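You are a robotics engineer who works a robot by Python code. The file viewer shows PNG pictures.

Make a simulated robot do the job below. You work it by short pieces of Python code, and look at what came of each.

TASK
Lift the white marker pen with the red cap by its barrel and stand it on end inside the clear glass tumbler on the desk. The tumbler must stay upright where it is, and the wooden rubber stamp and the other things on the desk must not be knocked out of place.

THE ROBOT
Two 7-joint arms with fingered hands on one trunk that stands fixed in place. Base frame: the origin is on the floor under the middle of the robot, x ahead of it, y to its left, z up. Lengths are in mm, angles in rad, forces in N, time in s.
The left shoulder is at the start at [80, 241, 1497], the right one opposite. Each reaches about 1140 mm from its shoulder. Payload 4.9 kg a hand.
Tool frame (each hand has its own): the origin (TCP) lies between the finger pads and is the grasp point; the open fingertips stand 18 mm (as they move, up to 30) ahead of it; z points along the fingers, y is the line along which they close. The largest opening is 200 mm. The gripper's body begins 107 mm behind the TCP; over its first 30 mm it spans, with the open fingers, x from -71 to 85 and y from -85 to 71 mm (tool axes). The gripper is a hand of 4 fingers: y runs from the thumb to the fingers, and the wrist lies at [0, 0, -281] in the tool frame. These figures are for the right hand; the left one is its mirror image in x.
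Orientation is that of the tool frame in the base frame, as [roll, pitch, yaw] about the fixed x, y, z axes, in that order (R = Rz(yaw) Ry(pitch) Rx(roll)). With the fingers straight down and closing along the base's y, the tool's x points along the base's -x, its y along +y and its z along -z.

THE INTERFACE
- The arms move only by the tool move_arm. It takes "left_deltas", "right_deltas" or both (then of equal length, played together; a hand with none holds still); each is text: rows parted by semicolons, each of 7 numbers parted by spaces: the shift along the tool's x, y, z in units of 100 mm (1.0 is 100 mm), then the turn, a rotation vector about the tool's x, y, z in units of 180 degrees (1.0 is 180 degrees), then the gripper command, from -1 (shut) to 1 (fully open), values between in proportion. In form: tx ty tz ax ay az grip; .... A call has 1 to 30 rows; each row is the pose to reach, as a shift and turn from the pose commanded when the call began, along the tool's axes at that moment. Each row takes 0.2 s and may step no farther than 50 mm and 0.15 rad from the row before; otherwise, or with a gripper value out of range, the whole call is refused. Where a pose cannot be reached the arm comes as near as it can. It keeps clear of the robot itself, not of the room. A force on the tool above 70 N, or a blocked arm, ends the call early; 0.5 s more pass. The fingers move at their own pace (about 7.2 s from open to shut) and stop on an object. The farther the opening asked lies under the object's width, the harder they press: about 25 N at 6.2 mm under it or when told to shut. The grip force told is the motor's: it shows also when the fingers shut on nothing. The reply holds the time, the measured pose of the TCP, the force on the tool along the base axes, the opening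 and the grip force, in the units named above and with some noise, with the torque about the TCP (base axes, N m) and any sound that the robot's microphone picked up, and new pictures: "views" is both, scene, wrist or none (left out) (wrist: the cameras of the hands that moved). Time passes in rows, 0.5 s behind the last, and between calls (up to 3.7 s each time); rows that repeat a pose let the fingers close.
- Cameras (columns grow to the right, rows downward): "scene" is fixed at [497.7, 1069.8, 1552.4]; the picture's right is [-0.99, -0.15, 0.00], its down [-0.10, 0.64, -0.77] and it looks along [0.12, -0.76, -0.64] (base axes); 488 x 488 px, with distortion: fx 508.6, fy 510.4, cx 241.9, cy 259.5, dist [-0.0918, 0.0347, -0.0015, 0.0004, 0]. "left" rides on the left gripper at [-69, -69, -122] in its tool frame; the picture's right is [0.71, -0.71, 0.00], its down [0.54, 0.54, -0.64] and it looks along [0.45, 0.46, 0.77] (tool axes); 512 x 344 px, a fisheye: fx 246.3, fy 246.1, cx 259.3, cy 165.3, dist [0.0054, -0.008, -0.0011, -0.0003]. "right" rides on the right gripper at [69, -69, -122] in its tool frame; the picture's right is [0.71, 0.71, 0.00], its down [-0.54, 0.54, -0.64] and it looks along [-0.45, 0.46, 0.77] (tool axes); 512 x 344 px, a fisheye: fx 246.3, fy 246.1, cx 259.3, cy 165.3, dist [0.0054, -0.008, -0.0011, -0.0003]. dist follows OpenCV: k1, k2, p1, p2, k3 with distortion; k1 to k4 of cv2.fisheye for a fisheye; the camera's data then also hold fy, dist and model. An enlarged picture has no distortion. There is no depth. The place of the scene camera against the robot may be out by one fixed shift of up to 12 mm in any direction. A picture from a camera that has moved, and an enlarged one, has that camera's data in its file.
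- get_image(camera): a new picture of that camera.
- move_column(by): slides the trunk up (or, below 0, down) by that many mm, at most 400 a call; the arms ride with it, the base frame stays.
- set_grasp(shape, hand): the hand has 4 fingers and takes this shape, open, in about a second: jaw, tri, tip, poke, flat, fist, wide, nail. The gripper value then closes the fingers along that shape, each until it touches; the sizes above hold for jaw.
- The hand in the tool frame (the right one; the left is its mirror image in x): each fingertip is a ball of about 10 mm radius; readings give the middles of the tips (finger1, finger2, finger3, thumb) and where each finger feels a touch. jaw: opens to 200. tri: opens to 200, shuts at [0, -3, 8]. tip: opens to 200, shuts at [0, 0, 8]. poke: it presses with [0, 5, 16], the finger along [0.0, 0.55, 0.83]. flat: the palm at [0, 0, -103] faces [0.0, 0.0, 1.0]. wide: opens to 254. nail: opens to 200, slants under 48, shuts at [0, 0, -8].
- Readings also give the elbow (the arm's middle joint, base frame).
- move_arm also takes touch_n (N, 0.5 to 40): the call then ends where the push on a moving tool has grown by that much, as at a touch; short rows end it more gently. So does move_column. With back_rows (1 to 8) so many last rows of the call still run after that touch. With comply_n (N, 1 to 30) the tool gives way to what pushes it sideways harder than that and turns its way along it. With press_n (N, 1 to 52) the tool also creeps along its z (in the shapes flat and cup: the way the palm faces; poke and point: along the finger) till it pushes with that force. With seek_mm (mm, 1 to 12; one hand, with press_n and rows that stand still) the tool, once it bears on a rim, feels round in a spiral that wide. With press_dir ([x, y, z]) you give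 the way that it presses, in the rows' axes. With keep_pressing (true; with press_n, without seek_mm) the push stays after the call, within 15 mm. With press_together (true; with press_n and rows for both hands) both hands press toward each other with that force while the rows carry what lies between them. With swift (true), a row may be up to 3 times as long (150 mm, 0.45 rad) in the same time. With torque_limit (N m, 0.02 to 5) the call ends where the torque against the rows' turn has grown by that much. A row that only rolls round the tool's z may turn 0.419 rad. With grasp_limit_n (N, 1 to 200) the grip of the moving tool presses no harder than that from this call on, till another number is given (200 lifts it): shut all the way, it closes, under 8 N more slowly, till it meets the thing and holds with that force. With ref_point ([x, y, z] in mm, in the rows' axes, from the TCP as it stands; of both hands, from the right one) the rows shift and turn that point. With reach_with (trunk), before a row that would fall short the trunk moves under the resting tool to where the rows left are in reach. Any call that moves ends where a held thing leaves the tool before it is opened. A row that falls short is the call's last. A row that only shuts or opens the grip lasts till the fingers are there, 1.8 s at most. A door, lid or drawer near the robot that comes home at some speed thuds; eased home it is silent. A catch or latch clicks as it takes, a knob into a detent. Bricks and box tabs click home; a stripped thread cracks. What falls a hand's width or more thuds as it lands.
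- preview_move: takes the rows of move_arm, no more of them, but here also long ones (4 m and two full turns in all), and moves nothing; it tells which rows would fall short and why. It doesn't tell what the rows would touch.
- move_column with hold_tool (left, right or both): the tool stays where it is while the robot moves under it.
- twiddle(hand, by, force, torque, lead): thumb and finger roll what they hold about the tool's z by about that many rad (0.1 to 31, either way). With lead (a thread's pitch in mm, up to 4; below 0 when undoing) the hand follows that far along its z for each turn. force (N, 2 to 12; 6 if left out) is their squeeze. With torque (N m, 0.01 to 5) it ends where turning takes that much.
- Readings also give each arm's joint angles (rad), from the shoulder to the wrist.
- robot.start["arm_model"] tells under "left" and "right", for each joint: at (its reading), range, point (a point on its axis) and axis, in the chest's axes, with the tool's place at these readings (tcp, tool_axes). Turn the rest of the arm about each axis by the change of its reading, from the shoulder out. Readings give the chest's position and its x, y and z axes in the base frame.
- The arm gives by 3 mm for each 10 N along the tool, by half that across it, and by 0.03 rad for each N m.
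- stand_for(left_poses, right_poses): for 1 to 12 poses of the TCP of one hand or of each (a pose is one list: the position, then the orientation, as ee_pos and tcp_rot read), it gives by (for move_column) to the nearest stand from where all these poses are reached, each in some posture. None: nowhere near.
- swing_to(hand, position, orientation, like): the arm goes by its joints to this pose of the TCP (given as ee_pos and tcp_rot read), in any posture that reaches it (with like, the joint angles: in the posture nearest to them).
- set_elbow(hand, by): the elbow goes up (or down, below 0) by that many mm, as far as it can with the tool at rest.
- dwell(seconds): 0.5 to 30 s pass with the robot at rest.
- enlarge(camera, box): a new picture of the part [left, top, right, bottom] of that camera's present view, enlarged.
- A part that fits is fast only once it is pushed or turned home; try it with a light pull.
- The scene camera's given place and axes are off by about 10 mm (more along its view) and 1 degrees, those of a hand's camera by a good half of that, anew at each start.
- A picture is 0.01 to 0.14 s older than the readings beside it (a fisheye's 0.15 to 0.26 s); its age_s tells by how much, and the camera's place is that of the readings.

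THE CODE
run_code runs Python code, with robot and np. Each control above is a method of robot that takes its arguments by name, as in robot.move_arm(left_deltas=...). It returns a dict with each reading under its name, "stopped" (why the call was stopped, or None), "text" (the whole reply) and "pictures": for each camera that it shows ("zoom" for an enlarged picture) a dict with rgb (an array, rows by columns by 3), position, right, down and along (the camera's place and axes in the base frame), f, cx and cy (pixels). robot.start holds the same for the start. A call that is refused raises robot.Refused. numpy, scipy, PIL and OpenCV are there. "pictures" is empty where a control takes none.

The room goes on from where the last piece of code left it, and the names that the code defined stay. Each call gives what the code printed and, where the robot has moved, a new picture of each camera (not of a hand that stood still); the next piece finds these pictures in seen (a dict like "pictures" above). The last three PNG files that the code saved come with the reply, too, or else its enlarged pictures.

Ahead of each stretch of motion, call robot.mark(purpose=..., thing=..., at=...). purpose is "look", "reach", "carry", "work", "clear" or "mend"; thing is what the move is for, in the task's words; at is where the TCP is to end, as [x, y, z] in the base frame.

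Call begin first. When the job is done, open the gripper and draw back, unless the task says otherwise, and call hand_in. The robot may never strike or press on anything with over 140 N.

Request:
begin()

```text
The code runs in /workdir/runs/start0.
time: 0.0
left_ee_pos: [404.9, 810.4, 1105.1]
left_tcp_rot: [-3.141, -0.002, -3.141]
left_ft_force: [-0.3, 0.1, -0.5]
left_wrist_torque: [-0.01, -0.02, 0.0]
left_width: 199.8
left_grasp_force: 0.3
left_shape: jaw
left_fingertips: [[-109.9, 0.3, 8.4], [-0.1, 110.0, 8.3], [110.7, -0.6, 7.8], [0.4, -110.2, 8.2]]
left_joint angles: [0.284, 1.276, 1.501, 1.597, -1.274, -1.646, -0.29]
left_elbow: [481.1, 400.8, 1367.9]
right_ee_pos: [646.4, -71.4, 1118.4]
right_tcp_rot: [-3.141, -0.001, 3.141]
right_ft_force: [-0.1, 0.6, 0.5]
right_wrist_torque: [0.01, 0.01, 0.01]
right_width: 200.0
right_grasp_force: 0.1
right_shape: jaw
right_fingertips: [[109.3, 0.6, 8.2], [0.2, 108.9, 7.7], [-108.9, -0.2, 7.3], [0.5, -110.2, 7.7]]
right_joint angles: [0.511, 0.935, -1.197, 1.824, 0.979, -2.016, -0.522]
right_elbow: [423.0, -387.9, 1245.0]
trunk travel left (down, up): [-515.0, 325.0]
chest position: [7.3, 2.0, 1497.7]
chest axes: [[1.0, 0.0004, -0.0047], [-0.0004, 1.0, -0.0016], [0.0047, 0.0016, 1.0]]
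at 0 s; pictures: scene, right, left
```

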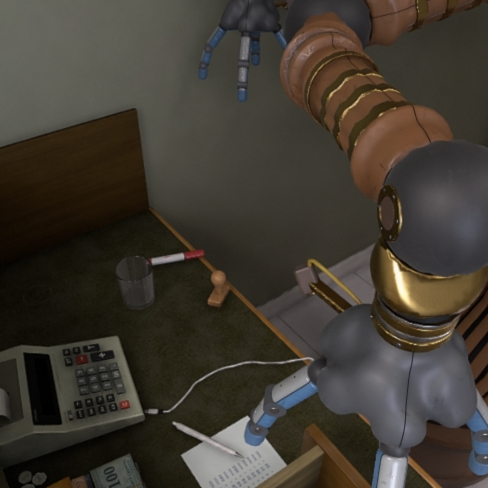

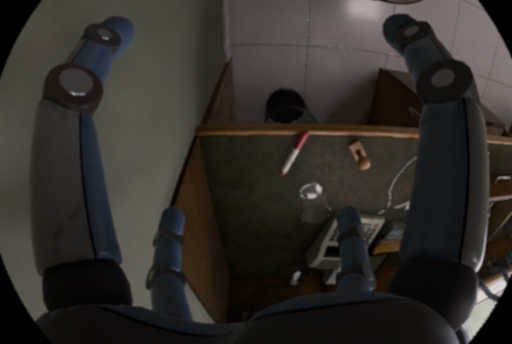

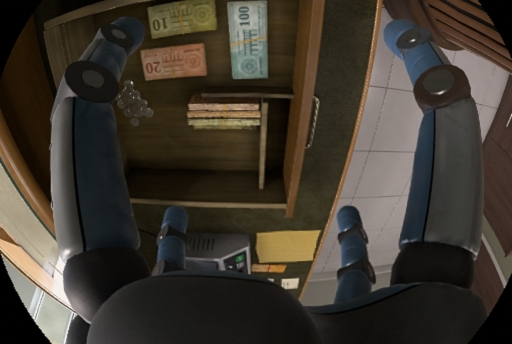

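```python
import numpy as np, cv2
from PIL import Image
s=robot.start
print(s.keys())
for k,p in s['pictures'].items():
    print(k,{a:(b if a!='rgb' else b.shape) for a,b in p.items()})
print(s['arm_model'])
z1=robot.enlarge(camera='scene',box=[105,215,245,325])
z2=robot.enlarge(camera='right',box=[262,118,382,228])
for z in (z1,z2):
    print({a:(b if a!='rgb' else b.shape) for a,b in z['pictures']['zoom'].items()})
```

```text
dict_keys(['stopped', 'text', 'time', 'left_ee_pos', 'left_tcp_rot', 'left_ft_force', 'left_wrist_torque', 'left_width', 'left_grasp_force', 'left_shape', 'left_fingertips', 'left_joint angles', 'left_elbow', 'right_ee_pos', 'right_tcp_rot', 'right_ft_force', 'right_wrist_torque', 'right_width', 'right_grasp_force', 'right_shape', 'right_fingertips', 'right_joint angles', 'right_elbow', 'trunk travel left (down, up)', 'chest position', 'chest axes', 'pictures', 'arm_model'])
scene {'position': array([ 497.7, 1069.8, 1552.4]), 'right': array([-0.9882, -0.1533,  0.    ]), 'down': array([-0.0988,  0.6365, -0.765 ]), 'along': array([ 0.1173, -0.7559, -0.6441]), 'f': 508.6, 'cx': 241.9, 'cy': 259.5, 'fy': 510.4, 'dist': array([-0.0918,  0.0347, -0.0015,  0.0004,  0.    ]), 'model': 'radial', 'age_s': 0.039, 'rgb': (488, 488, 3)}
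right {'position': array([ 578.7, -141.5, 1240.5]), 'right': array([-0.7071,  0.7072, -0.0016]), 'down': array([0.5413, 0.5426, 0.6424]), 'along': array([ 0.4551,  0.4534, -0.7664]), 'f': 246.3, 'cx': 259.3, 'cy': 165.3, 'fy': 246.1, 'dist': array([ 0.0054, -0.008 , -0.0011, -0.0003]), 'model': 'fisheye', 'age_s': 0.186, 'rgb': (344, 512, 3)}
left {'position': array([ 476.8,  741.2, 1228.3]), 'right': array([-0.7073, -0.707 ,  0.0021]), 'down': array([-0.5411,  0.5433,  0.6418]), 'along': array([-0.455 ,  0.4528, -0.7668]), 'f': 246.3, 'cx': 259.3, 'cy': 165.3, 'fy': 246.1, 'dist': array([ 0.0054, -0.008 , -0.0011, -0.0003]), 'model': 'fisheye', 'age_s': 0.238, 'rgb': (344, 512, 3)}
{'left': {'at': [0.28484, 1.27636, 1.50151, 1.59645, -1.27374, -1.64515, -0.28938], 'range': [[-1.8675, 1.8675], [-1.15192, 2.16421], [-2.56563, 2.56563], [0.03491, 2.56563], [-2.86234, 2.86234], [-2.00713, 2.00713], [-3.00197, 3.00197]], 'point': [[72.5, 238.4, 111.2], [73.0, 238.6, 0.9], [196.4, 274.7, -37.4], [473.5, 398.9, -124.0], [473.6, 537.3, -126.0], [393.7, 805.6, -105.2], [394.3, 805.7, -175.2]], 'axis': [[-0.0047, -0.0016, 1.0], [0.281, -0.9597, -0.0002], [-0.9198, -0.2693, 0.2855], [0.2928, 0.0133, 0.9561], [0.2849, -0.9557, -0.0739], [0.9585, 0.285, 0.0086], [-0.0083, -0.0021, 1.0]], 'slides': [False, False, False, False, False, False, False], 'tcp': [396.0, 806.2, -385.9], 'tool_axes': [[-1.0, 0.0003, -0.0083], [0.0003, 1.0, 0.0021], [0.0083, 0.0021, -1.0]]}, 'right': {'at': [0.51103, 0.93602, -1.19677, 1.82369, 0.97843, -2.01655, -0.5222], 'range': [[-1.8675, 1.8675], [-1.15192, 2.16421], [-2.56563, 2.56563], [0.03491, 2.56563], [-2.86234, 2.86234], [-2.00713, 2.00713], [-3.00197, 3.00197]], 'point': [[72.5, -243.5, 110.4], [73.0, -243.3, 0.1], [167.6, -296.0, -79.1], [414.9,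 -389.8, -251.6], [508.7, -295.0, -214.5], [633.9, -75.7, -91.9], [634.5, -75.6, -161.9]], 'axis': [[0.0047, 0.0016, -1.0], [-0.4891, -0.8722, -0.0037], [0.705, -0.3929, -0.5904], [0.2993, -0.5899, 0.75], [0.4461, 0.7813, 0.4365], [0.8669, -0.4985, 0.0064], [0.0086, 0.002, -1.0]], 'slides': [False, False, False, False, False, False, False], 'tcp': [636.3, -75.2, -372.6], 'tool_axes': [[-1.0, -0.0004, -0.0086], [-0.0004, 1.0, 0.002], [0.0086, 0.002, -1.0]]}}
{'position': array([ 497.7, 1069.8, 1552.4]), 'right': array([-0.9882, -0.1533,  0.    ]), 'down': array([-0.0988,  0.6365, -0.765 ]), 'along': array([ 0.1173, -0.7559, -0.6441]), 'f': 1758.0, 'cx': 477.1, 'cy': 207.1, 'age_s': 0.039, 'rgb': (488, 488, 3)}
{'position': array([ 578.7, -141.5, 1240.5]), 'right': array([-0.7071,  0.7072, -0.0016]), 'down': array([0.5413, 0.5426, 0.6424]), 'along': array([ 0.4551,  0.4534, -0.7664]), 'f': 938.3, 'cx': -10.6, 'cy': 222.0, 'age_s': 0.186, 'rgb': (512, 512, 3)}
at 0 s; pictures: 002_zoom.png, 003_zoom.png
```

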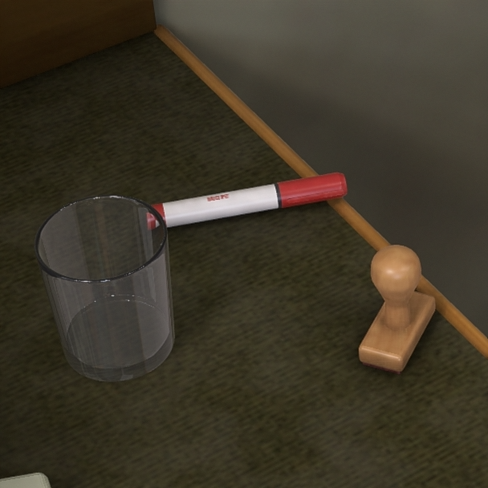

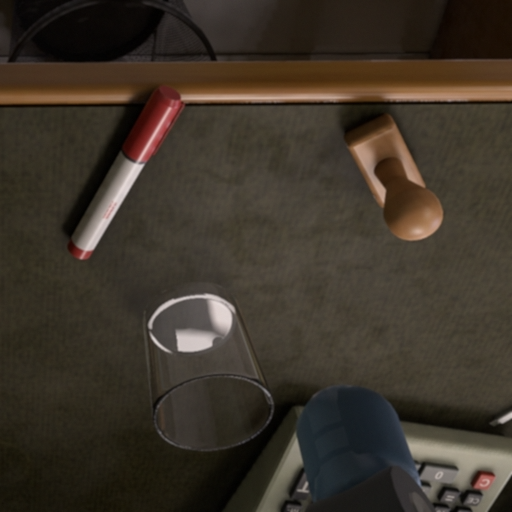

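```python
Z1=z1['pictures']['zoom'];Z2=z2['pictures']['zoom']
def ray(p,u,v):
    m=p.get('model')
    fx=p['f'];fy=p.get('fy',fx)
    if m is None or 'dist' not in p:
        x=(u-p['cx'])/fx;y=(v-p['cy'])/fy
    else:
        K=np.array([[fx,0,p['cx']],[0,fy,p['cy']],[0,0,1.]])
        pt=np.array([[[u,v]]],float)
        if m=='fisheye': x,y=cv2.fisheye.undistortPoints(pt,K,np.array(p['dist'],float))[0,0]
        else: x,y=cv2.undistortPoints(pt,K,np.array(p['dist'],float))[0,0]
    d=x*np.array(p['right'])+y*np.array(p['down'])+np.array(p['along'])
    return np.array(p['position'],float),d/np.linalg.norm(d)
def tri(*obs):
    A=np.zeros((3,3));b=np.zeros(3);rs=[]
    for p,u,v in obs:
        o,d=ray(p,u,v);M=np.eye(3)-np.outer(d,d);A+=M;b+=M@o;rs.append((o,d))
    X=np.linalg.solve(A,b)
    return X,[round(float(np.linalg.norm(np.cross(X-o,d))),1) for o,d in rs]
def onz(p,u,v,z):
    o,d=ray(p,u,v);return o+d*(z-o[2])/d[2]
def proj(p,X):
    X=np.atleast_2d(X).astype(float)-p['position']
    c=np.stack([X@p['right'],X@p['down'],X@p['along']],1)
    fx=p['f'];fy=p.get('fy',fx)
    K=np.array([[fx,0,p['cx']],[0,fy,p['cy']],[0,0,1.]])
    m=p.get('model')
    if m is None: return (c[:,:2]/c[:,2:])*[fx,fy]+[p['cx'],p['cy']]
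    if m=='fisheye':
        return cv2.fisheye.projectPoints(c[None],np.zeros(3),np.zeros(3),K,np.array(p['dist'],float))[0][0]
    return cv2.projectPoints(c,np.zeros(3),np.zeros(3),K,np.array(p['dist'],float))[0][:,0]
np.set_printoptions(precision=1,suppress=True)
pts={'cap end':((344,184),(169,94)),'cap joint':((278,195),(134,157)),'tail joint':((164,215),(82,245)),
'knob':((396,269),(413,212)),'rim c':((101.5,237),(213,412)),'bottom c':((118,340),(190,321)),
'stamp corner':((434,297),(389,114))}
for k,(a,b) in pts.items():
    print(k,*tri((Z1,*a),(Z2,*b)))
```

```text
cap end [725.3 144.1 769.7] [10.7, 10.7]
cap joint [768.3 164.7 770.5] [10.1, 10.1]
tail joint [840.4 198.  769.5] [10.3, 10.3]
knob [660.6 278.3 819.4] [11.0, 11.0]
rim c [835.1 313.9 849.2] [11.0, 11.0]
bottom c [836.7 314.1 763.4] [10.3, 10.3]
stamp corner [641.8 247.4 770.4] [11.9, 11.9]
at 0 s; pictures: none, as the robot has not moved
```

```python
from scipy.spatial.transform import Rotation as Rot
for k in ('scene','right','left'):
    im=robot.get_image(camera=k)['pictures'][k]['rgb']
    im=(255*(im/255.)**0.65).astype(np.uint8)
    Image.fromarray(im).resize((im.shape[1]*2,im.shape[0]*2),Image.LANCZOS).save(k+'_big.png')
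R0=np.diag([-1.,1,-1])
def Rz(d): return Rot.from_euler('z',d,degrees=True).as_matrix()
def rpy(R): return list(Rot.from_matrix(R).as_euler('xyz'))
ua=25
u=np.array([np.cos(np.radians(ua)),np.sin(np.radians(ua)),0]);n=np.cross([0,0,1],u)
Rup=Rot.from_rotvec(-n*np.pi/2).as_matrix()
print(Rup@u)
for hand in ('left','right'):
  for yaw in (-20,70,-110,160):
    Rg=Rz(yaw)@R0
    cam=np.array([69 if hand=='right' else -69,-69,-122])
    for psi in (-30,55):
        Rp=Rz(psi-ua)@Rup@Rg
        r=robot.stand_for(**{hand+'_poses':[[815,190,780]+rpy(Rg),[830,315,885]+rpy(Rp),[830,315,990]+rpy(Rp)]})
        print(hand,yaw,psi,'cam',Rg@cam,Rp@cam,r.get('text') if isinstance(r,dict) else r)
```

```text
[0. 0. 1.]
left -20 -30 cam [ 41.2 -88.4 122. ] [-154.4  -23.5    0. ] by: -300.0
left -20 55 cam [ 41.2 -88.4 122. ] [  10.  -155.9    0. ] by: -300.0
left 70 -30 cam [ 88.4  41.2 122. ] [-105.7   61.    97.6] by: -300.0
left 70 55 cam [ 88.4  41.2 122. ] [-70.  -99.9  97.6] by: -300.0
left -110 -30 cam [-88.4 -41.2 122. ] [-105.7   61.   -97.6] by: -300.0
left -110 55 cam [-88.4 -41.2 122. ] [-70.  -99.9 -97.6] by: -300.0
left 160 -30 cam [-41.2  88.4 122. ] [-56.9 145.5   0. ] by: -300.0
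left 160 55 cam [-41.2  88.4 122. ] [-149.9  -44.     0. ] by: -300.0
right -20 -30 cam [-88.4 -41.2 122. ] [-105.7   61.   -97.6] by: None
right -20 55 cam [-88.4 -41.2 122. ] [-70.  -99.9 -97.6] by: None
right 70 -30 cam [ 41.2 -88.4 122. ] [-154.4  -23.5    0. ] by: None
right 70 55 cam [ 41.2 -88.4 122. ] [  10.  -155.9    0. ] by: None
right -110 -30 cam [-41.2  88.4 122. ] [-56.9 145.5  -0. ] by: None
right -110 55 cam [-41.2  88.4 122. ] [-149.9  -44.    -0. ] by: None
right 160 -30 cam [ 88.4  41.2 122. ] [-105.7   61.    97.6] by: None
right 160 55 cam [ 88.4  41.2 122. ] [-70.  -99.9  97.6] by: None
at 0 s; pictures: scene, scene_big.png, right_big.png, left_big.png
```

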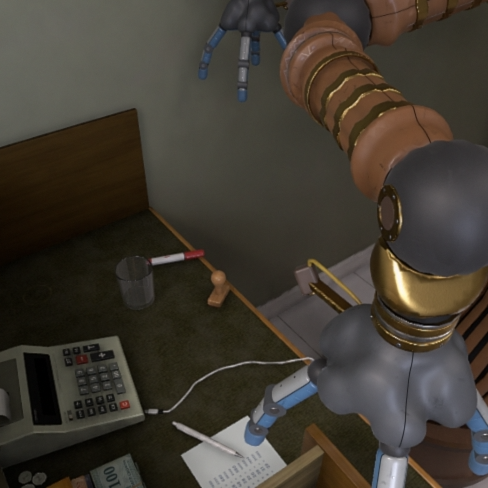

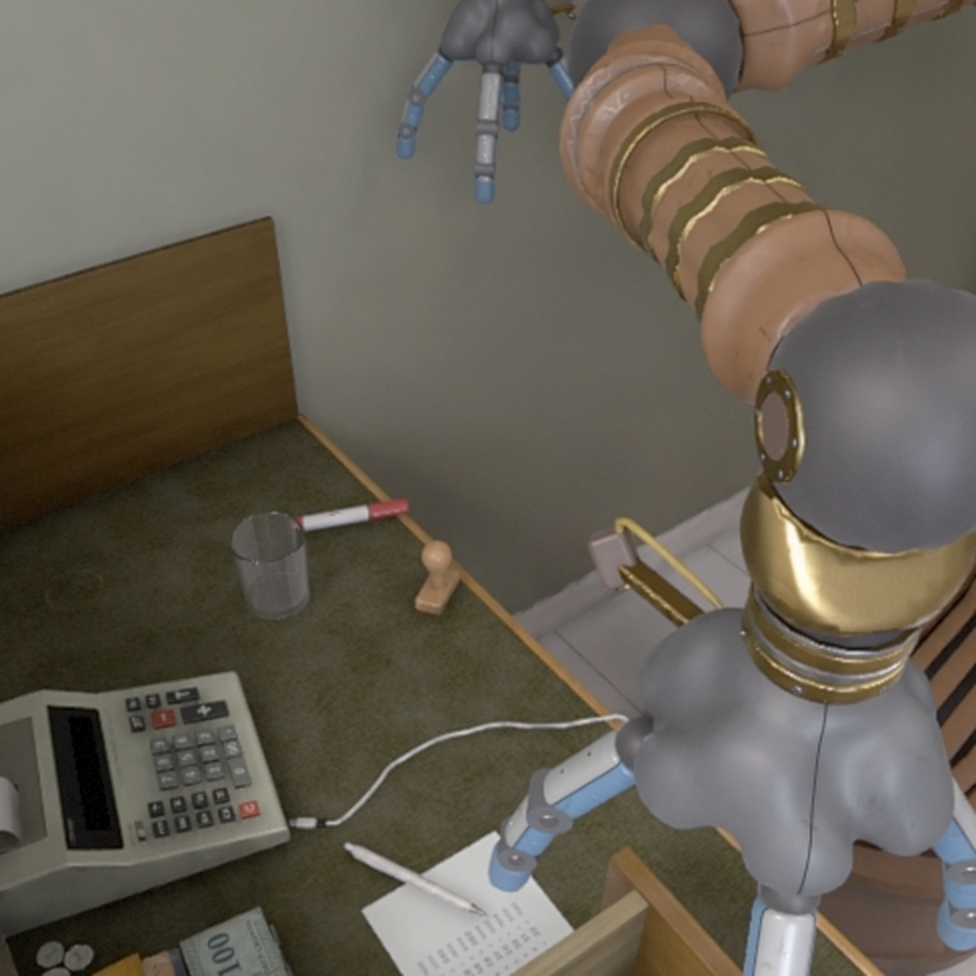

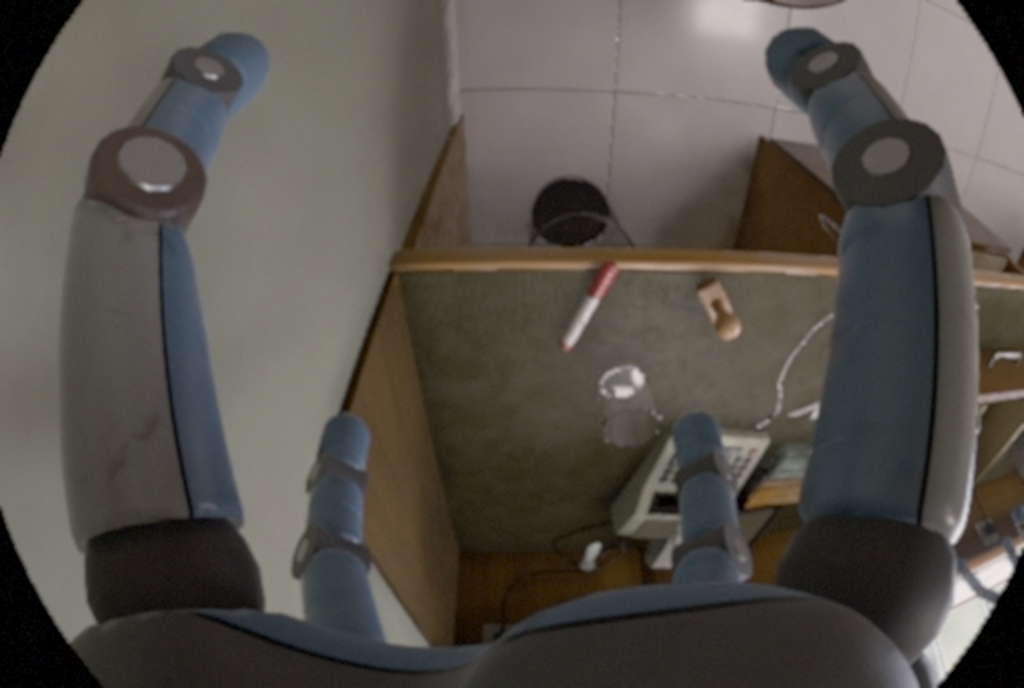

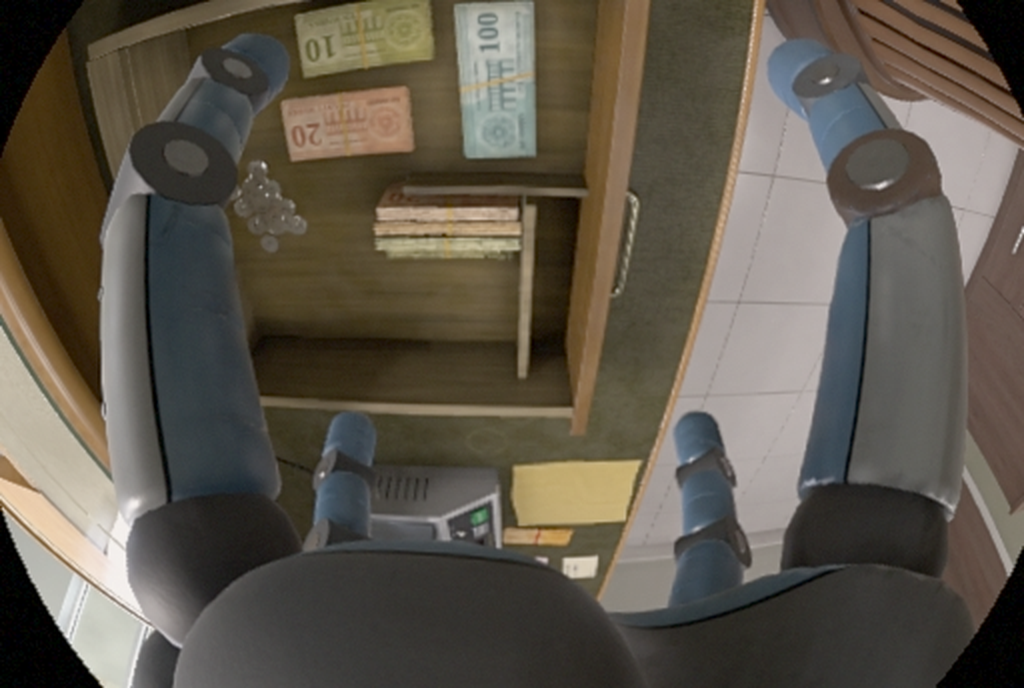

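```python
S0=s['pictures']['scene'];RC0=s['pictures']['right'];LC0=s['pictures']['left']
def ab(X): return np.array([(X[0]+X[1])/2**.5,(X[1]-X[0])/2**.5,X[2]])
for z in (750,760,770):
    print(z,'edge R',ab(onz(Z2,20,105,z)),ab(onz(Z2,500,102,z)),'edge L',ab(onz(LC0,741/2,100/2,z)),ab(onz(LC0,660/2,430/2,z)),'S',ab(onz(Z1,160,38,z)),ab(onz(Z1,480,352,z)))
print('back corner',ab(onz(RC0,230,276,760)),'front corner',ab(onz(RC0,200,136,760)))
for z in (850,880,910): print('drawer corner',onz(S0,313,424,z))
print('calc corners',onz(S0,118,336,790),onz(S0,144,415,790),onz(RC0,385,217,790),onz(S0,25,346,840))
for z in (1000,1100,1150): print('counter',ab(onz(LC0,25,175,z)))
for z in (450,700,900): print('chair',onz(S0,470,350,z),onz(LC0,450,30,z),onz(LC0,500,66,z))

def pose(r,h='left'):
    return np.array(r[h+'_ee_pos'],float),Rot.from_euler('xyz',r[h+'_tcp_rot']).as_matrix()
def rows(p0,R0_,path):
    out=[]
    for p,R,g in path:
        t=R0_.T@(np.array(p)-p0)/100;a=Rot.from_matrix(R0_.T@R).as_rotvec()/np.pi
        out.append(' '.join('%.5f'%v for v in (*t,*a,g)))
    return '; '.join(out)
def grip(w): return w/100-1
def sm(t): return t*t*(3-2*t)
Pc=np.array([405.,810.4,1105.]);Rc=R0.copy()
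Rg=Rz(-20)@R0
P1=np.array([812.,195,1170])
N=26
path1=[(Pc+(P1-Pc)*sm(i/N),Rz(-20*sm(i/N))@R0,grip(200-125*i/N)) for i in range(1,N+1)]
print(robot.preview_move(left_deltas=rows(Pc,Rc,path1)))
```

```text
750 edge R [ 626.  -491.1  750. ] [ 623.5 -195.8  750. ] edge L [634.3 282.1 750. ] [633.5 795.9 750. ] S [ 626.6 -684.   750. ] [ 630.1 -246.3  750. ]
760 edge R [ 619.5 -491.5  760. ] [ 617.1 -202.2  760. ] edge L [639.  280.1 760. ] [638.2 783.2 760. ] S [ 632.6 -670.4  760. ] [ 636.  -238.2  760. ]
770 edge R [ 613.1 -491.9  770. ] [ 610.7 -208.6  770. ] edge L [643.8 278.1 770. ] [643.  770.5 770. ] S [ 638.6 -656.8  770. ] [ 642.  -230.1  770. ]
back corner [1380.8 -645.6  760. ] front corner [ 621.5 -650.4  760. ]
drawer corner [454.7 622.  850. ]
drawer corner [456.5 641.1 880. ]
drawer corner [458.4 660.2 910. ]
calc corners [844.  445.7 790. ] [739.8 611.3 790. ] [709.9 576.1 790. ] [983.9 538.6 840. ]
counter [1300.8  401.  1000. ]
counter [1108.3  307.2 1100. ]
counter [1012.   260.4 1150. ]
chair [  0.7  69.1 450. ] [-22.4 257.8 450. ] [-337.7   32.   450. ]
chair [113.4 296.  700. ] [138.  413.1 700. ] [-76.1 259.8 700. ]
chair [203.6 477.6 900. ] [266.2 537.3 900. ] [133.2 442.  900. ]
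{'stopped': None, 'text': 'every row is in reach\nleft fingertips at the last pose, as now bent (base frame): [[915.0, 155.0, 1163.0], [850.0, 296.0, 1163.0], [709.0, 231.0, 1163.0], [774.0, 90.0, 1163.0]]', 'every row is in reach': '', 'left fingertips at the last pose, as now bent (base frame)': [[915.0, 155.0, 1163.0], [850.0, 296.0, 1163.0], [709.0, 231.0, 1163.0], [774.0, 90.0, 1163.0]], 'pictures': {}}
at 0 s; pictures: scene
```

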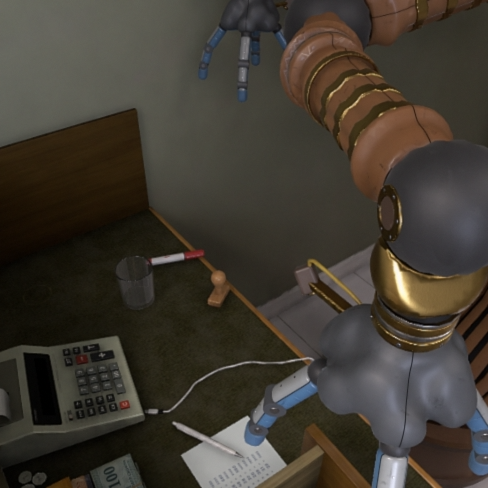

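```python
from scipy.optimize import least_squares
AM=s['arm_model']['left']
def fk(q,chest=(7.3,2,1497.7),axes=np.array(s['chest axes']).T):
    R=np.eye(3);t=np.zeros(3);pts=[]
    for i in range(7):
        a=np.array(AM['axis'][i]);a/=np.linalg.norm(a);p=np.array(AM['point'][i])
        pts.append(axes@(R@p+t)+chest)
        Ri=Rot.from_rotvec(a*(q[i]-AM['at'][i])).as_matrix()
        t=t+R@(p-Ri@p);R=R@Ri
    return axes@(R@np.array(AM['tcp'])+t)+chest, axes@R@np.array(AM['tool_axes']).T, np.array(pts)
print(fk(s['left_joint angles']))
lo,hi=np.array(AM['range']).T
def ik(p,R,q0,dz):
    ch=np.array([7.3,2,1497.7+dz])
    def f(q):
        P,Q,_=fk(q,ch)
        return np.r_[(P-p),300*Rot.from_matrix(Q@R.T).as_rotvec(),1.0*(q-q0)]
    r=least_squares(f,np.clip(q0,lo+1e-3,hi-1e-3),bounds=(lo,hi))
    return r.x,np.linalg.norm(r.fun[:6]),fk(r.x,ch)[2]
from scipy.spatial.transform import Slerp
np.set_printoptions(precision=2,suppress=True)
q=np.array(s['left_joint angles'])
for p,R,g in path1: q,e,pp=ik(p,R,q,0)
print('above',q,e,pp[3]);qa=q
for dz in (-150,-200,-250,-300):
    q=qa
    for z in np.linspace(1170+dz,768,6): q,e,pp=ik(np.array([822,205,z]),Rg,q,dz)
    print(dz,'grasp',q,round(e,1),pp[3])
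    Rp=Rz(-30-25)@Rup@Rg
    sl=Slerp([0,1],Rot.from_matrix([Rg,Rp]))
    for t in np.linspace(0,1,15): q,e,pp=ik(np.array([822,205,850])*(1-t)+t*np.array([840,325,980]),sl(t).as_matrix(),q,dz)
    print('   over',q,round(e,1),pp[3])
    for z in np.linspace(980,875,5): q,e,pp=ik(np.array([840,325,z]),Rp,q,dz)
    print('   place',q,round(e,1),pp[3],pp[5])
za=robot.enlarge(camera='scene',box=[288,288,488,488])
zb=robot.enlarge(camera='left',box=[372,0,512,110])
```

```text
(array([ 401.3,  807.3, 1108.8]), array([[-1.,  0.,  0.],
       [ 0.,  1.,  0.],
       [-0.,  0., -1.]]), array([[  80.2,  240.6, 1608.2],
       [  80.2,  240.6, 1497.9],
       [ 203.4,  276.6, 1458.9],
       [ 480.2,  400.5, 1370.7],
       [ 480.3,  538.9, 1368.6],
       [ 400.5,  807.3, 1389.5],
       [ 400.7,  807.2, 1319.5]]))
above [-0.68  1.41  1.45  1.3  -1.38 -1.64  0.62] 7.470885899709548e-05 [ 449.5    -5.55 1429.05]
-150 grasp [-0.55  1.15  1.58  0.96 -1.22 -1.32  0.76] 0.0 [ 449.37   63.34 1163.49]
   over [-0.51  0.88  1.72  1.55  0.68 -1.66 -0.91] 0.0 [ 398.4   109.74 1059.19]
   place [-0.43  0.8   1.75  1.3   0.73 -1.58 -1.1 ] 0.0 [ 383.08  145.46 1030.19] [596.88 465.33 874.97]
-200 grasp [-0.59  1.2   1.57  1.06 -1.24 -1.39  0.72] 0.0 [ 449.54   43.88 1134.79]
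   over [-0.52  0.98  1.73  1.64  0.59 -1.73 -0.88] 0.0 [ 419.78   95.38 1042.33]
   place [-0.47  0.88  1.79  1.43  0.65 -1.65 -1.05] 0.0 [ 401.58  123.82 1006.69] [596.88 465.33 874.98]
-250 grasp [-0.62  1.25  1.55  1.14 -1.27 -1.46  0.68] 0.0 [ 450.74   29.38 1107.17]
   over [-0.51  1.08  1.74  1.72  0.5  -1.79 -0.86] 0.0 [ 440.75   84.29 1030.44]
   place [-0.48  0.98  1.82  1.54  0.57 -1.72 -1.01] 0.0 [421.89 106.84 988.91] [596.88 465.33 874.98]
-300 grasp [-0.63  1.3   1.52  1.2  -1.3  -1.52  0.66] 0.0 [ 452.67   18.78 1080.53]
   over [-0.51  1.18  1.73  1.79  0.4  -1.85 -0.85] 0.0 [ 459.52   76.17 1022.4 ]
   place [-0.49  1.08  1.83  1.63  0.48 -1.78 -0.99] 0.0 [441.95  93.91 975.77] [596.88 465.33 874.98]
at 0 s; pictures: 026_zoom.png, 027_zoom.png
```

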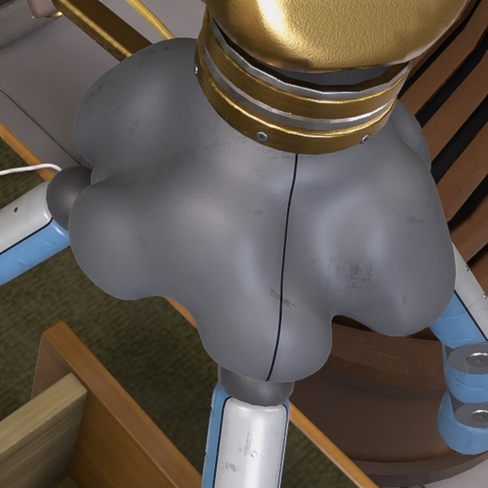

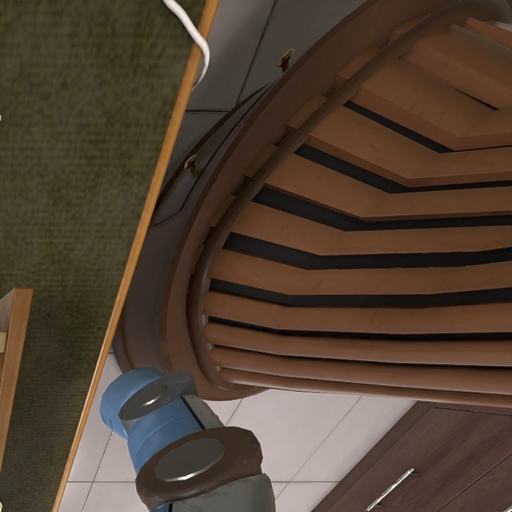

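```python
for z in (758,768): print(onz(Z2,82,245,z),onz(Z1,164,215,z))
P1=np.array([820.,195,1150])
N=26
path1=[(Pc+(P1-Pc)*sm(i/N),Rz(-20*sm(i/N))@R0,grip(200-130*i/N)) for i in range(1,N+1)]
rw=rows(Pc,Rc,path1)
pv=robot.preview_move(left_deltas=rw);print(pv['text'])
assert 'every row is in reach' in pv['text']
robot.mark(purpose='reach',thing='white marker pen with the red cap',at=[820,195,768])
r1=robot.move_arm(left_deltas=rw,views='both')
print(r1['text'])
Pc,Rc=P1.copy(),Rg.copy()
```

```text
[834.85 203.27 758.  ] [856.97 179.47 758.  ]
[829.54 196.13 768.  ] [852.45 190.67 768.  ]
every row is in reach
left fingertips at the last pose, as now bent (base frame): [[923.0, 155.0, 1143.0], [858.0, 296.0, 1143.0], [717.0, 231.0, 1143.0], [782.0, 90.0, 1143.0]]
time: 6.3
left_ee_pos: [820.3, 192.8, 1150.4]
left_tcp_rot: [-3.14, -0.004, 2.794]
left_ft_force: [-1.1, -0.2, 0.4]
left_wrist_torque: [0.02, -0.01, -0.01]
left_width: 70.1
left_grasp_force: 0.2
left_shape: jaw
left_fingertips: [[-43.2, -0.1, 7.6], [-0.5, 43.8, 7.6], [43.8, 0.5, 8.1], [0.1, -44.9, 7.8]]
left_joint angles: [-0.677, 1.389, 1.459, 1.29, -1.361, -1.627, 0.627]
left_elbow: [449.0, -5.1, 1417.8]
right_ee_pos: [646.0, -73.6, 1119.4]
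right_tcp_rot: [3.141, -0.003, 3.141]
right_ft_force: [-0.4, 0.5, 0.5]
right_wrist_torque: [-0.01, 0.0, -0.01]
right_width: 200.0
right_grasp_force: 0.1
right_shape: jaw
right_fingertips: [[109.3, 0.6, 8.2], [0.2, 108.9, 7.7], [-108.9, -0.2, 7.3], [0.5, -110.2, 7.7]]
right_joint angles: [0.51, 0.935, -1.197, 1.826, 0.979, -2.019, -0.52]
right_elbow: [421.7, -386.4, 1244.4]
left joints allow a turn about the tool's z of: [3.84, -2.269]
trunk travel left (down, up): [-515.0, 325.0]
chest position: [8.0, -0.9, 1496.2]
chest axes: [[1.0, 0.0, -0.0055], [0.0, 1.0, 0.0009], [0.0055, -0.0009, 1.0]]
at 6 s; pictures: scene, left
```

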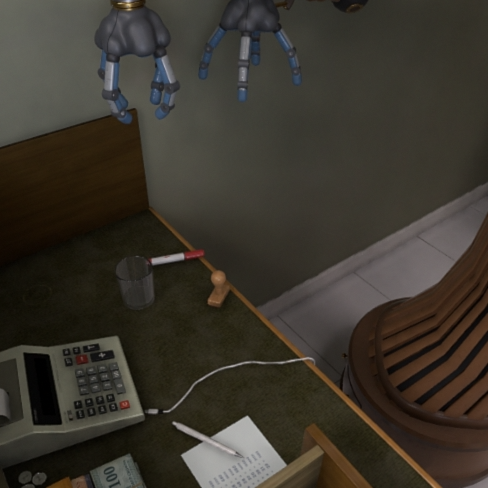

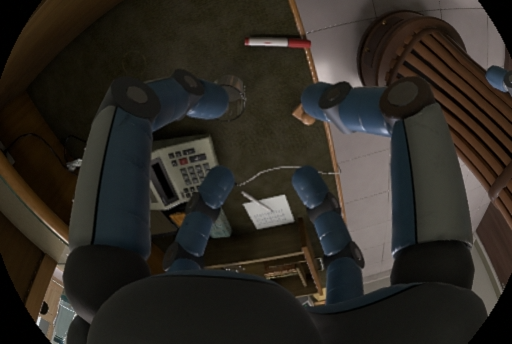

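```python
def zoom(cam,box): return robot.enlarge(camera=cam,box=[int(b) for b in box])['pictures']['zoom']
L1=robot.get_image(camera='left')['pictures']['left']
L1m=zoom('left',[232,10,322,80])
L1t=zoom('left',[195,60,335,140])
S1h=zoom('scene',[80,0,210,130])
R1=robot.get_image(camera='right')['pictures']['right']
print({a:b for a,b in L1m.items() if a!='rgb'},L1m['rgb'].shape)
```

```text
{'position': array([ 863.7,  105.7, 1272.8]), 'right': array([-0.91, -0.42,  0.  ]), 'down': array([-0.32,  0.69,  0.64]), 'along': array([-0.28,  0.58, -0.77]), 'f': 1186.4, 'cx': 152.8, 'cy': 915.2, 'age_s': 0.225} (512, 512, 3)
at 6 s; pictures: 032_zoom.png, 033_zoom.png, 034_zoom.png
```

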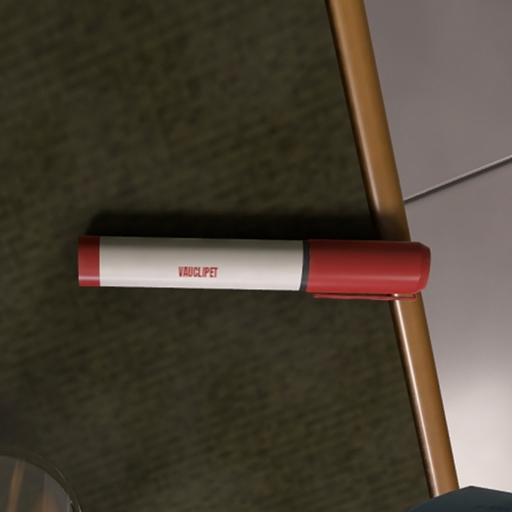

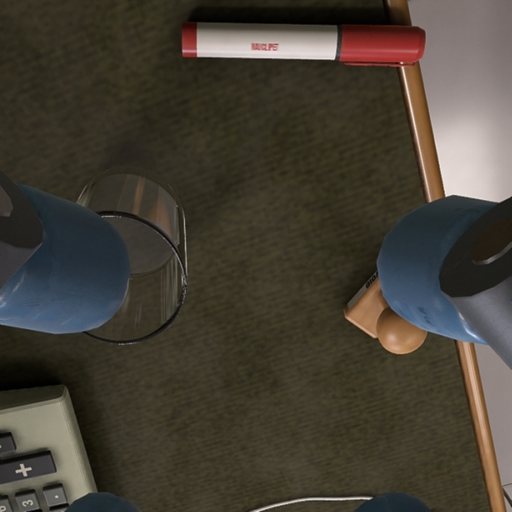

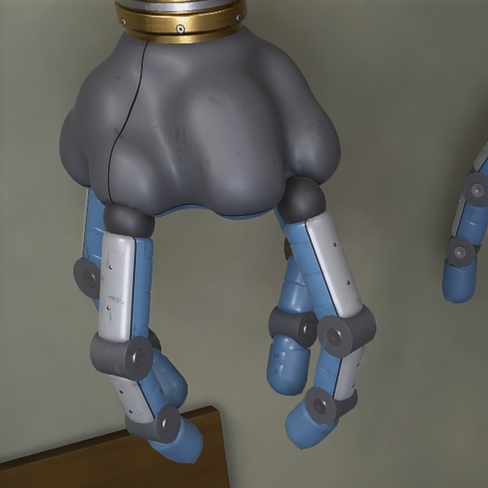

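```python
print('tail joint',tri((L1m,99.5,261),(Z2,82,245)),'cap joint',tri((L1m,304,266),(Z2,134,157)))
robot.mark(purpose='reach',thing='white marker pen with the red cap',at=[820,195,768])
r2=robot.move_column(by=-250)
print(r2['text'])
L2=robot.get_image(camera='left')['pictures']['left']
print(proj(L2,[[850,205,765],[725,145,765],[838,318,850],[838,318,760]]))
```

```text
tail joint (array([837.34, 206.73, 753.23]), [0.1, 0.1]) cap joint (array([764.11, 174.28, 752.79]), [0.3, 0.3])
time: 9.9
left_ee_pos: [820.7, 192.6, 900.1]
left_tcp_rot: [3.141, -0.004, 2.794]
left_ft_force: [-0.5, -0.9, -0.1]
left_wrist_torque: [0.0, 0.0, -0.03]
left_width: 70.2
left_grasp_force: 0.3
left_shape: jaw
left_fingertips: [[-43.2, -0.1, 7.6], [0.0, 45.2, 7.8], [43.8, 0.5, 8.1], [0.1, -44.9, 7.8]]
left_joint angles: [-0.675, 1.395, 1.464, 1.283, -1.37, -1.621, 0.63]
left_elbow: [448.5, -2.3, 1171.5]
right_ee_pos: [647.4, -74.1, 869.4]
right_tcp_rot: [3.141, -0.003, 3.141]
right_ft_force: [-0.1, 0.4, -0.1]
right_wrist_torque: [-0.01, 0.02, -0.02]
right_width: 200.0
right_grasp_force: 0.1
right_shape: jaw
right_fingertips: [[109.3, 0.6, 8.2], [0.2, 108.9, 7.7], [-108.9, -0.2, 7.3], [0.5, -110.2, 7.7]]
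right_joint angles: [0.508, 0.937, -1.194, 1.822, 0.979, -2.019, -0.522]
right_elbow: [420.1, -390.0, 995.2]
trunk travel left (down, up): [-265.0, 575.0]
chest position: [6.3, -1.7, 1247.2]
chest axes: [[1.0, 0.0, -0.0052], [0.0, 1.0, 0.0009], [0.0052, -0.0009, 1.0]]
[[230.86  80.66]
 [352.58  83.15]
 [197.43 204.75]
 [209.33 154.81]]
at 10 s; pictures: scene, right, left
```

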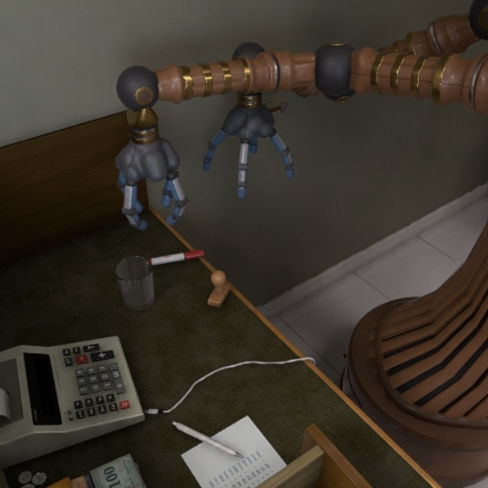

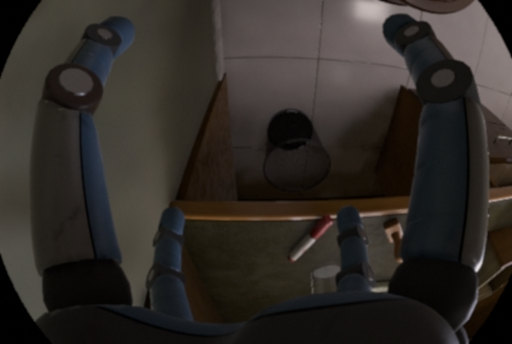

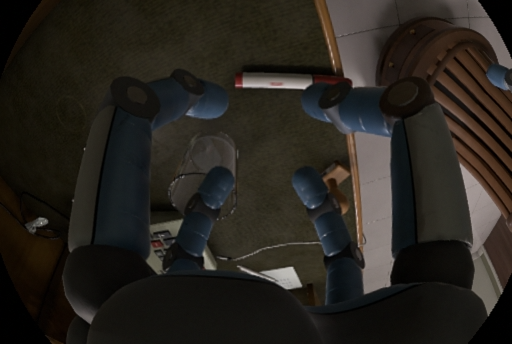

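```python
L2m=zoom('left',[222,15,362,155])
L2t=zoom('left',[155,122,255,222])
R2m=zoom('right',[275,205,365,295])
```

```text
at 10 s; pictures: 039_zoom.png, 040_zoom.png, 041_zoom.png
```

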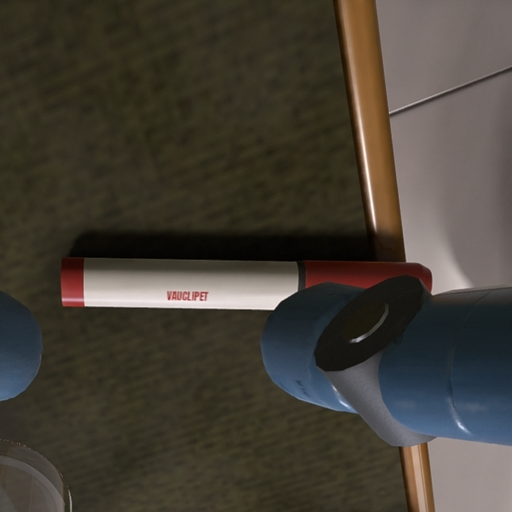

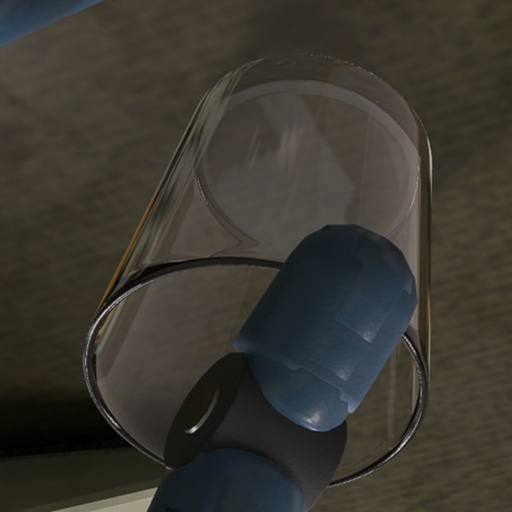

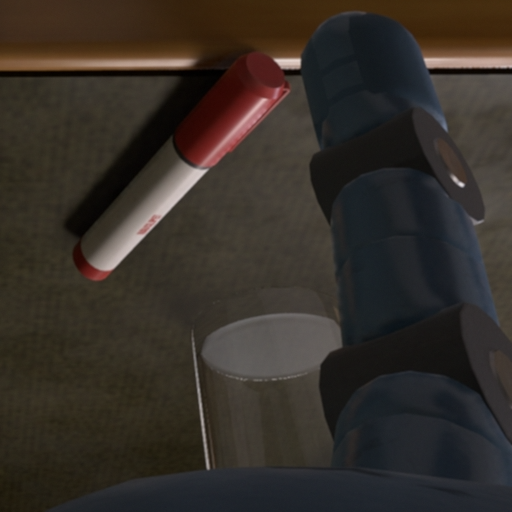

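```python
L2f=zoom('left',[190,70,340,220])
R2f=zoom('right',[140,190,380,250])
def corr(p,c):
    q=dict(p);A=np.array([p['right'],p['down'],p['along']]).T
    U,_,Vt=np.linalg.svd(A);A=U@Vt
    q['position']=np.array(p['position'])+A@c[:3]
    A=A@Rot.from_rotvec(np.radians(c[3:6])).as_matrix()
    q['right'],q['down'],q['along']=A.T
    return q
OBS={'tj':[('L',L1m,100,261),('L',L2m,85,282.5),('R',R2m,96,255),('R',Z2,83,243.5),('S',Z1,164.5,215)],
'cj':[('L',L1m,301,265),('L',L2m,296,285.5),('R',R2m,189.5,153),('R',Z2,132.5,158),('S',Z1,276,196)],
'ce':[('R',R2m,266,71),('R',Z2,170,93),('L',L1m,428,268),('S',Z1,345,184)],
'te':[('L',L1m,79,261),('L',L2m,62,282)],
'tx':[('L',L1m,198,272),('L',L2m,188,296),('R',R2m,149,225),('R',Z2,111,211),('S',Z1,218,197)],
'kn':[('S',Z1,396,269),('R',Z2,413,212),('L',L1t,401,329)]}
RIM=[('L',L2t,[(86,360),(100,315),(150,274),(230,260),(275,264),(412,340),(426,390),(400,447),(345,481),(110,423),(160,461)]),
('L',L1t,[(110,212),(160,228),(186,280),(170,322),(125,343),(90,335)]),
('S',Z1,[(38,243),(60,210),(105,196),(150,207),(166,232),(145,266),(95,280),(55,270)]),
('R',Z2,[(154,412),(175,385),(215,375),(255,383),(272,407),(255,436),(210,449),(170,439)])]
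FLO=[('L',L2t,[(197,170),(215,122),(290,92),(360,108),(405,160),(400,215),(215,212),(250,240)]),
('R',R2m,[(202,352),(230,323),(285,314),(330,321),(225,374),(265,379),(310,371)]),
('S',Z1,[(66,330),(85,304),(118,296),(150,305),(169,332),(150,358),(118,367),(85,360)])]
BOT=[('L',L2t,[(240,68),(300,54),(360,66),(405,102)]),('S',Z1,[(85,375),(118,381),(150,372)]),('R',R2m,[(240,290),(285,287)])]
KNOWN=[]
def tips(r,h='left'):
    p,R=pose(r,h);return p+np.array(r[h+'_fingertips'])@R.T
print(proj(L2f,tips(r2)));print(proj(S1h,tips(r1)));print(proj(R2m,tips(r2,'right')));print(proj(R2f,tips(r2,'right')));print(proj(S1h,tips(r1,'right')))
def BA(verbose=True):
    names=list(OBS)
    x0=np.r_[np.zeros(18),np.concatenate([tri(*[(p,u,v) for c,p,u,v in OBS[k]])[0] for k in names]),838,325,835,38,752,31,744,34]
    def circ(data,C,cx,cy,z,r):
        o=[]
        th=np.linspace(0,2*np.pi,361)
        for c,p,uv in data:
            P=proj(corr(p,C[c]),np.c_[cx+r*np.cos(th),cy+r*np.sin(th),z+0*th])
            for w in uv:
                i=np.argmin(((P[:-1]-w)**2).sum(1));t=P[i+1]-P[i];t/=np.linalg.norm(t);d=np.array(w)-P[i]
                o.append((t[0]*d[1]-t[1]*d[0])/2.5)
        return o
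    def f(x):
        C={'L':x[:6],'R':x[6:12],'S':x[12:18]}
        o=list(x[:18]/np.array([3.5]*3+[.4]*3+[3.5]*3+[.4]*3+[9,9,12]+[.7]*3))
        for i,k in enumerate(names):
            for c,p,u,v in OBS[k]: o+=list((proj(corr(p,C[c]),x[18+3*i:21+3*i])[0]-[u,v])/2)
        for c,p,X,u,v,sg in KNOWN: o+=list((proj(corr(p,C[c]),X)[0]-[u,v])/sg)
        cx,cy,zr,rr,zf,rf,zb,rb=x[-8:]
        return np.array(o+circ(RIM,C,cx,cy,zr,rr)+circ(FLO,C,cx,cy,zf,rf)+circ(BOT,C,cx,cy,zb,rb)+[(rb-rf-2.5)/1])
    r=least_squares(f,x0);x=r.x
    sd=np.sqrt(np.diag(np.linalg.inv(r.jac.T@r.jac)))
    C={'L':x[:6],'R':x[6:12],'S':x[12:18]};P={k:x[18+3*i:21+3*i] for i,k in enumerate(names)}
    if verbose:
        print('rms',np.sqrt((r.fun**2).mean()));print(C)
        for i,k in enumerate(names): print(k,P[k],sd[18+3*i:21+3*i])
        print('tumbler',x[-8:],sd[-8:])
    return C,P,x[-8:]
C,PT,TU=BA()
```

```text
[[ 74.71 146.39]
 [103.53 387.61]
 [366.6  384.93]
 [410.7  140.78]]
[[187.21 413.76]
 [199.09 461.62]
 [319.19 448.05]
 [302.07 399.55]]
[[ 688.69 -824.26]
 [ 335.23   89.5 ]
 [-469.47   88.55]
 [-831.27 -844.41]]
[[ 567.37 -126.83]
 [ 419.77  254.75]
 [  83.74  254.35]
 [ -67.35 -135.24]]
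[[816.11 329.77]
 [620.51 387.44]
 [478.13 309.05]
 [667.42 259.14]]
rms 0.6340683690114264
{'L': array([ 2.38,  2.34, -0.11,  0.74,  0.5 ,  0.16]), 'R': array([-3.25,  0.28,  1.82,  0.3 ,  0.06,  0.6 ]), 'S': array([ 2.01,  5.14, -4.53, -0.36,  0.74, -0.44])}
tj [833.23 198.08 758.33] [0.69 2.88 2.68]
cj [762.33 165.84 759.61] [0.79 2.8  2.65]
ce [716.51 146.27 759.13] [0.91 2.84 2.7 ]
te [840.5  202.54 754.74] [0.83 3.48 6.97]
tx [797.8  184.22 766.06] [0.72 2.84 2.65]
kn [653.89 282.96 810.39] [0.99 3.06 2.88]
tumbler [829.86 314.68 839.57  39.15 759.82  30.54 748.04  34.03] [0.01 2.97 2.57 0.28 2.61 0.29 2.73 0.69]
at 10 s; pictures: 042_zoom.png, 043_zoom.png
```

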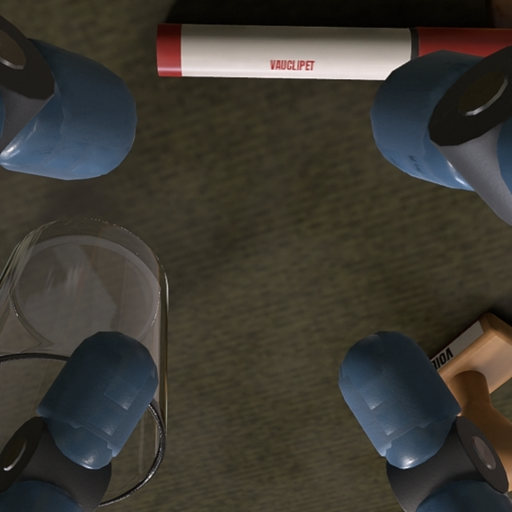

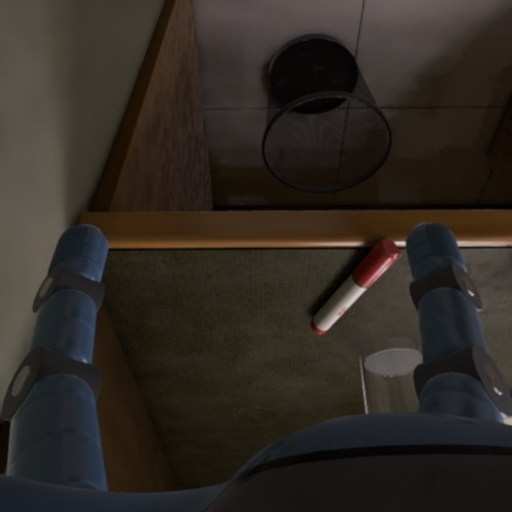

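```python
T2=tips(r2);T1=tips(r1);TR=tips(r2,'right')
KNOWN=[('L',L2f,T2[0],80,122,6),('L',L2f,T2[1],114,374,4),('L',L2f,T2[2],382,374,4),('L',L2f,T2[3],428,118,6),
('R',R2f,TR[1],429,249,3),('R',R2f,TR[2],84,250,3),
('S',S1h,T1[0],165,386,4),('S',S1h,T1[1],179,440,4),('S',S1h,T1[2],308,426,4),('S',S1h,T1[3],287,374,4),('S',S1h,tips(r1,'right')[2],458,286,4)]
C,PT,TU=BA()
ax=PT['tj']-PT['ce'];print('cap end to tail joint',np.linalg.norm(ax),'angle',np.degrees(np.arctan2(ax[1],ax[0])))
Lc=corr(L2m,C['L']);zc=PT['tj'][2]
print('diam',np.linalg.norm(onz(Lc,85,258,zc)-onz(Lc,85,307,zc)),'tail',onz(Lc,62,282,zc))
```

```text
rms 0.6840384384529751
{'L': array([-3.76,  5.51,  1.86,  0.75,  0.45,  0.21]), 'R': array([-1.81,  3.73,  4.71,  0.12,  0.02,  0.68]), 'S': array([ -0.42,   3.97, -10.14,  -0.62,   0.64,  -0.07])}
tj [837.38 203.99 758.76] [0.77 0.99 1.26]
cj [766.31 171.92 759.63] [0.74 0.9  1.17]
ce [720.35 152.41 758.86] [0.82 1.03 1.22]
te [844.65 208.42 755.44] [0.91 2.13 6.51]
tx [801.87 190.22 766.31] [0.75 0.93 1.19]
kn [657.78 289.25 810.47] [1.16 1.38 1.62]
tumbler [834.14 320.33 840.4   39.11 760.74  30.52 748.81  33.94] [0.81 1.1  1.06 0.26 1.14 0.27 1.4  0.68]
cap end to tail joint 127.88963636982399 angle 23.786903207810617
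diam 18.133387279377132 tail [845.1  207.28 758.76]
at 10 s; pictures: none, as the robot has not moved
```

```python
ua=24.0
u=np.array([np.cos(np.radians(ua)),np.sin(np.radians(ua)),0]);n=np.cross([0,0,1],u)
G=PT['tj']-21*u;print(G)
Rg=Rz(ua-45)@R0
pm,Rm=pose(r2)
tg=np.array([G[0],G[1],778.])
N=8
sl=Slerp([0,1],Rot.from_matrix([Rm,Rg]))
path=[(pm+(tg-pm)*sm(i/N),sl(sm(i/N)).as_matrix(),grip(70-10*i/N)) for i in range(1,N+1)]
rw=rows(pm,Rm,path)
pv=robot.preview_move(left_deltas=rw);print(pv['text'])
assert 'every row is in reach' in pv['text']
robot.mark(purpose='reach',thing='white marker pen with the red cap',at=[float(G[0]),float(G[1]),768])
r3=robot.move_arm(left_deltas=rw,views='none')
print(r3['text'])
L3=zoom('left',[180,70,350,230])
Lc=corr(L3,C['L'])
print(proj(Lc,[PT['tj'],PT['tx'],PT['cj']]),proj(Lc,tips(r3)))
S3=zoom('scene',[105,180,245,320])
```

```text
[818.2  195.45 758.76]
every row is in reach
left fingertips at the last pose, as now bent (base frame): [[859.0, 180.0, 770.0], [834.0, 237.0, 770.0], [777.0, 211.0, 770.0], [801.0, 154.0, 770.0]]
time: 11.9
left_ee_pos: [817.6, 196.5, 778.3]
left_tcp_rot: [3.141, -0.004, 2.778]
left_ft_force: [-0.1, 0.4, -0.5]
left_wrist_torque: [-0.01, 0.01, 0.01]
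left_width: 58.1
left_grasp_force: 0.1
left_shape: jaw
left_fingertips: [[-40.0, 0.2, 7.6], [-0.3, 40.4, 8.6], [39.7, -0.2, 8.3], [-0.2, -39.8, 9.1]]
left_joint angles: [-0.654, 1.258, 1.539, 1.201, -1.265, -1.484, 0.653]
left_elbow: [442.9, 13.1, 1106.7]
right_ee_pos: [646.5, -74.1, 868.1]
right_tcp_rot: [3.141, -0.003, 3.141]
right_ft_force: [-0.3, -0.1, -0.1]
right_wrist_torque: [0.0, -0.03, -0.03]
right_width: 200.0
right_grasp_force: 0.1
right_shape: jaw
right_fingertips: [[109.3, 0.6, 8.2], [0.2, 108.9, 7.7], [-108.9, -0.2, 7.3], [0.5, -110.2, 7.7]]
right_joint angles: [0.508, 0.937, -1.194, 1.822, 0.977, -2.019, -0.522]
right_elbow: [420.6, -386.4, 995.9]
left joints allow a turn about the tool's z of: [3.84, -2.269]
trunk travel left (down, up): [-265.0, 575.0]
chest position: [6.7, -1.6, 1247.1]
chest axes: [[1.0, 0.0, -0.0055], [0.0, 1.0, 0.0008], [0.0055, -0.0008, 1.0]]
[[164.86 223.07]
 [317.75 245.93]
 [473.77 223.27]] [[118.36 146.35]
 [140.62 339.35]
 [353.48 338.17]
 [381.01 142.22]]
at 12 s; pictures: scene, left, 046_zoom.png, 047_zoom.png
```

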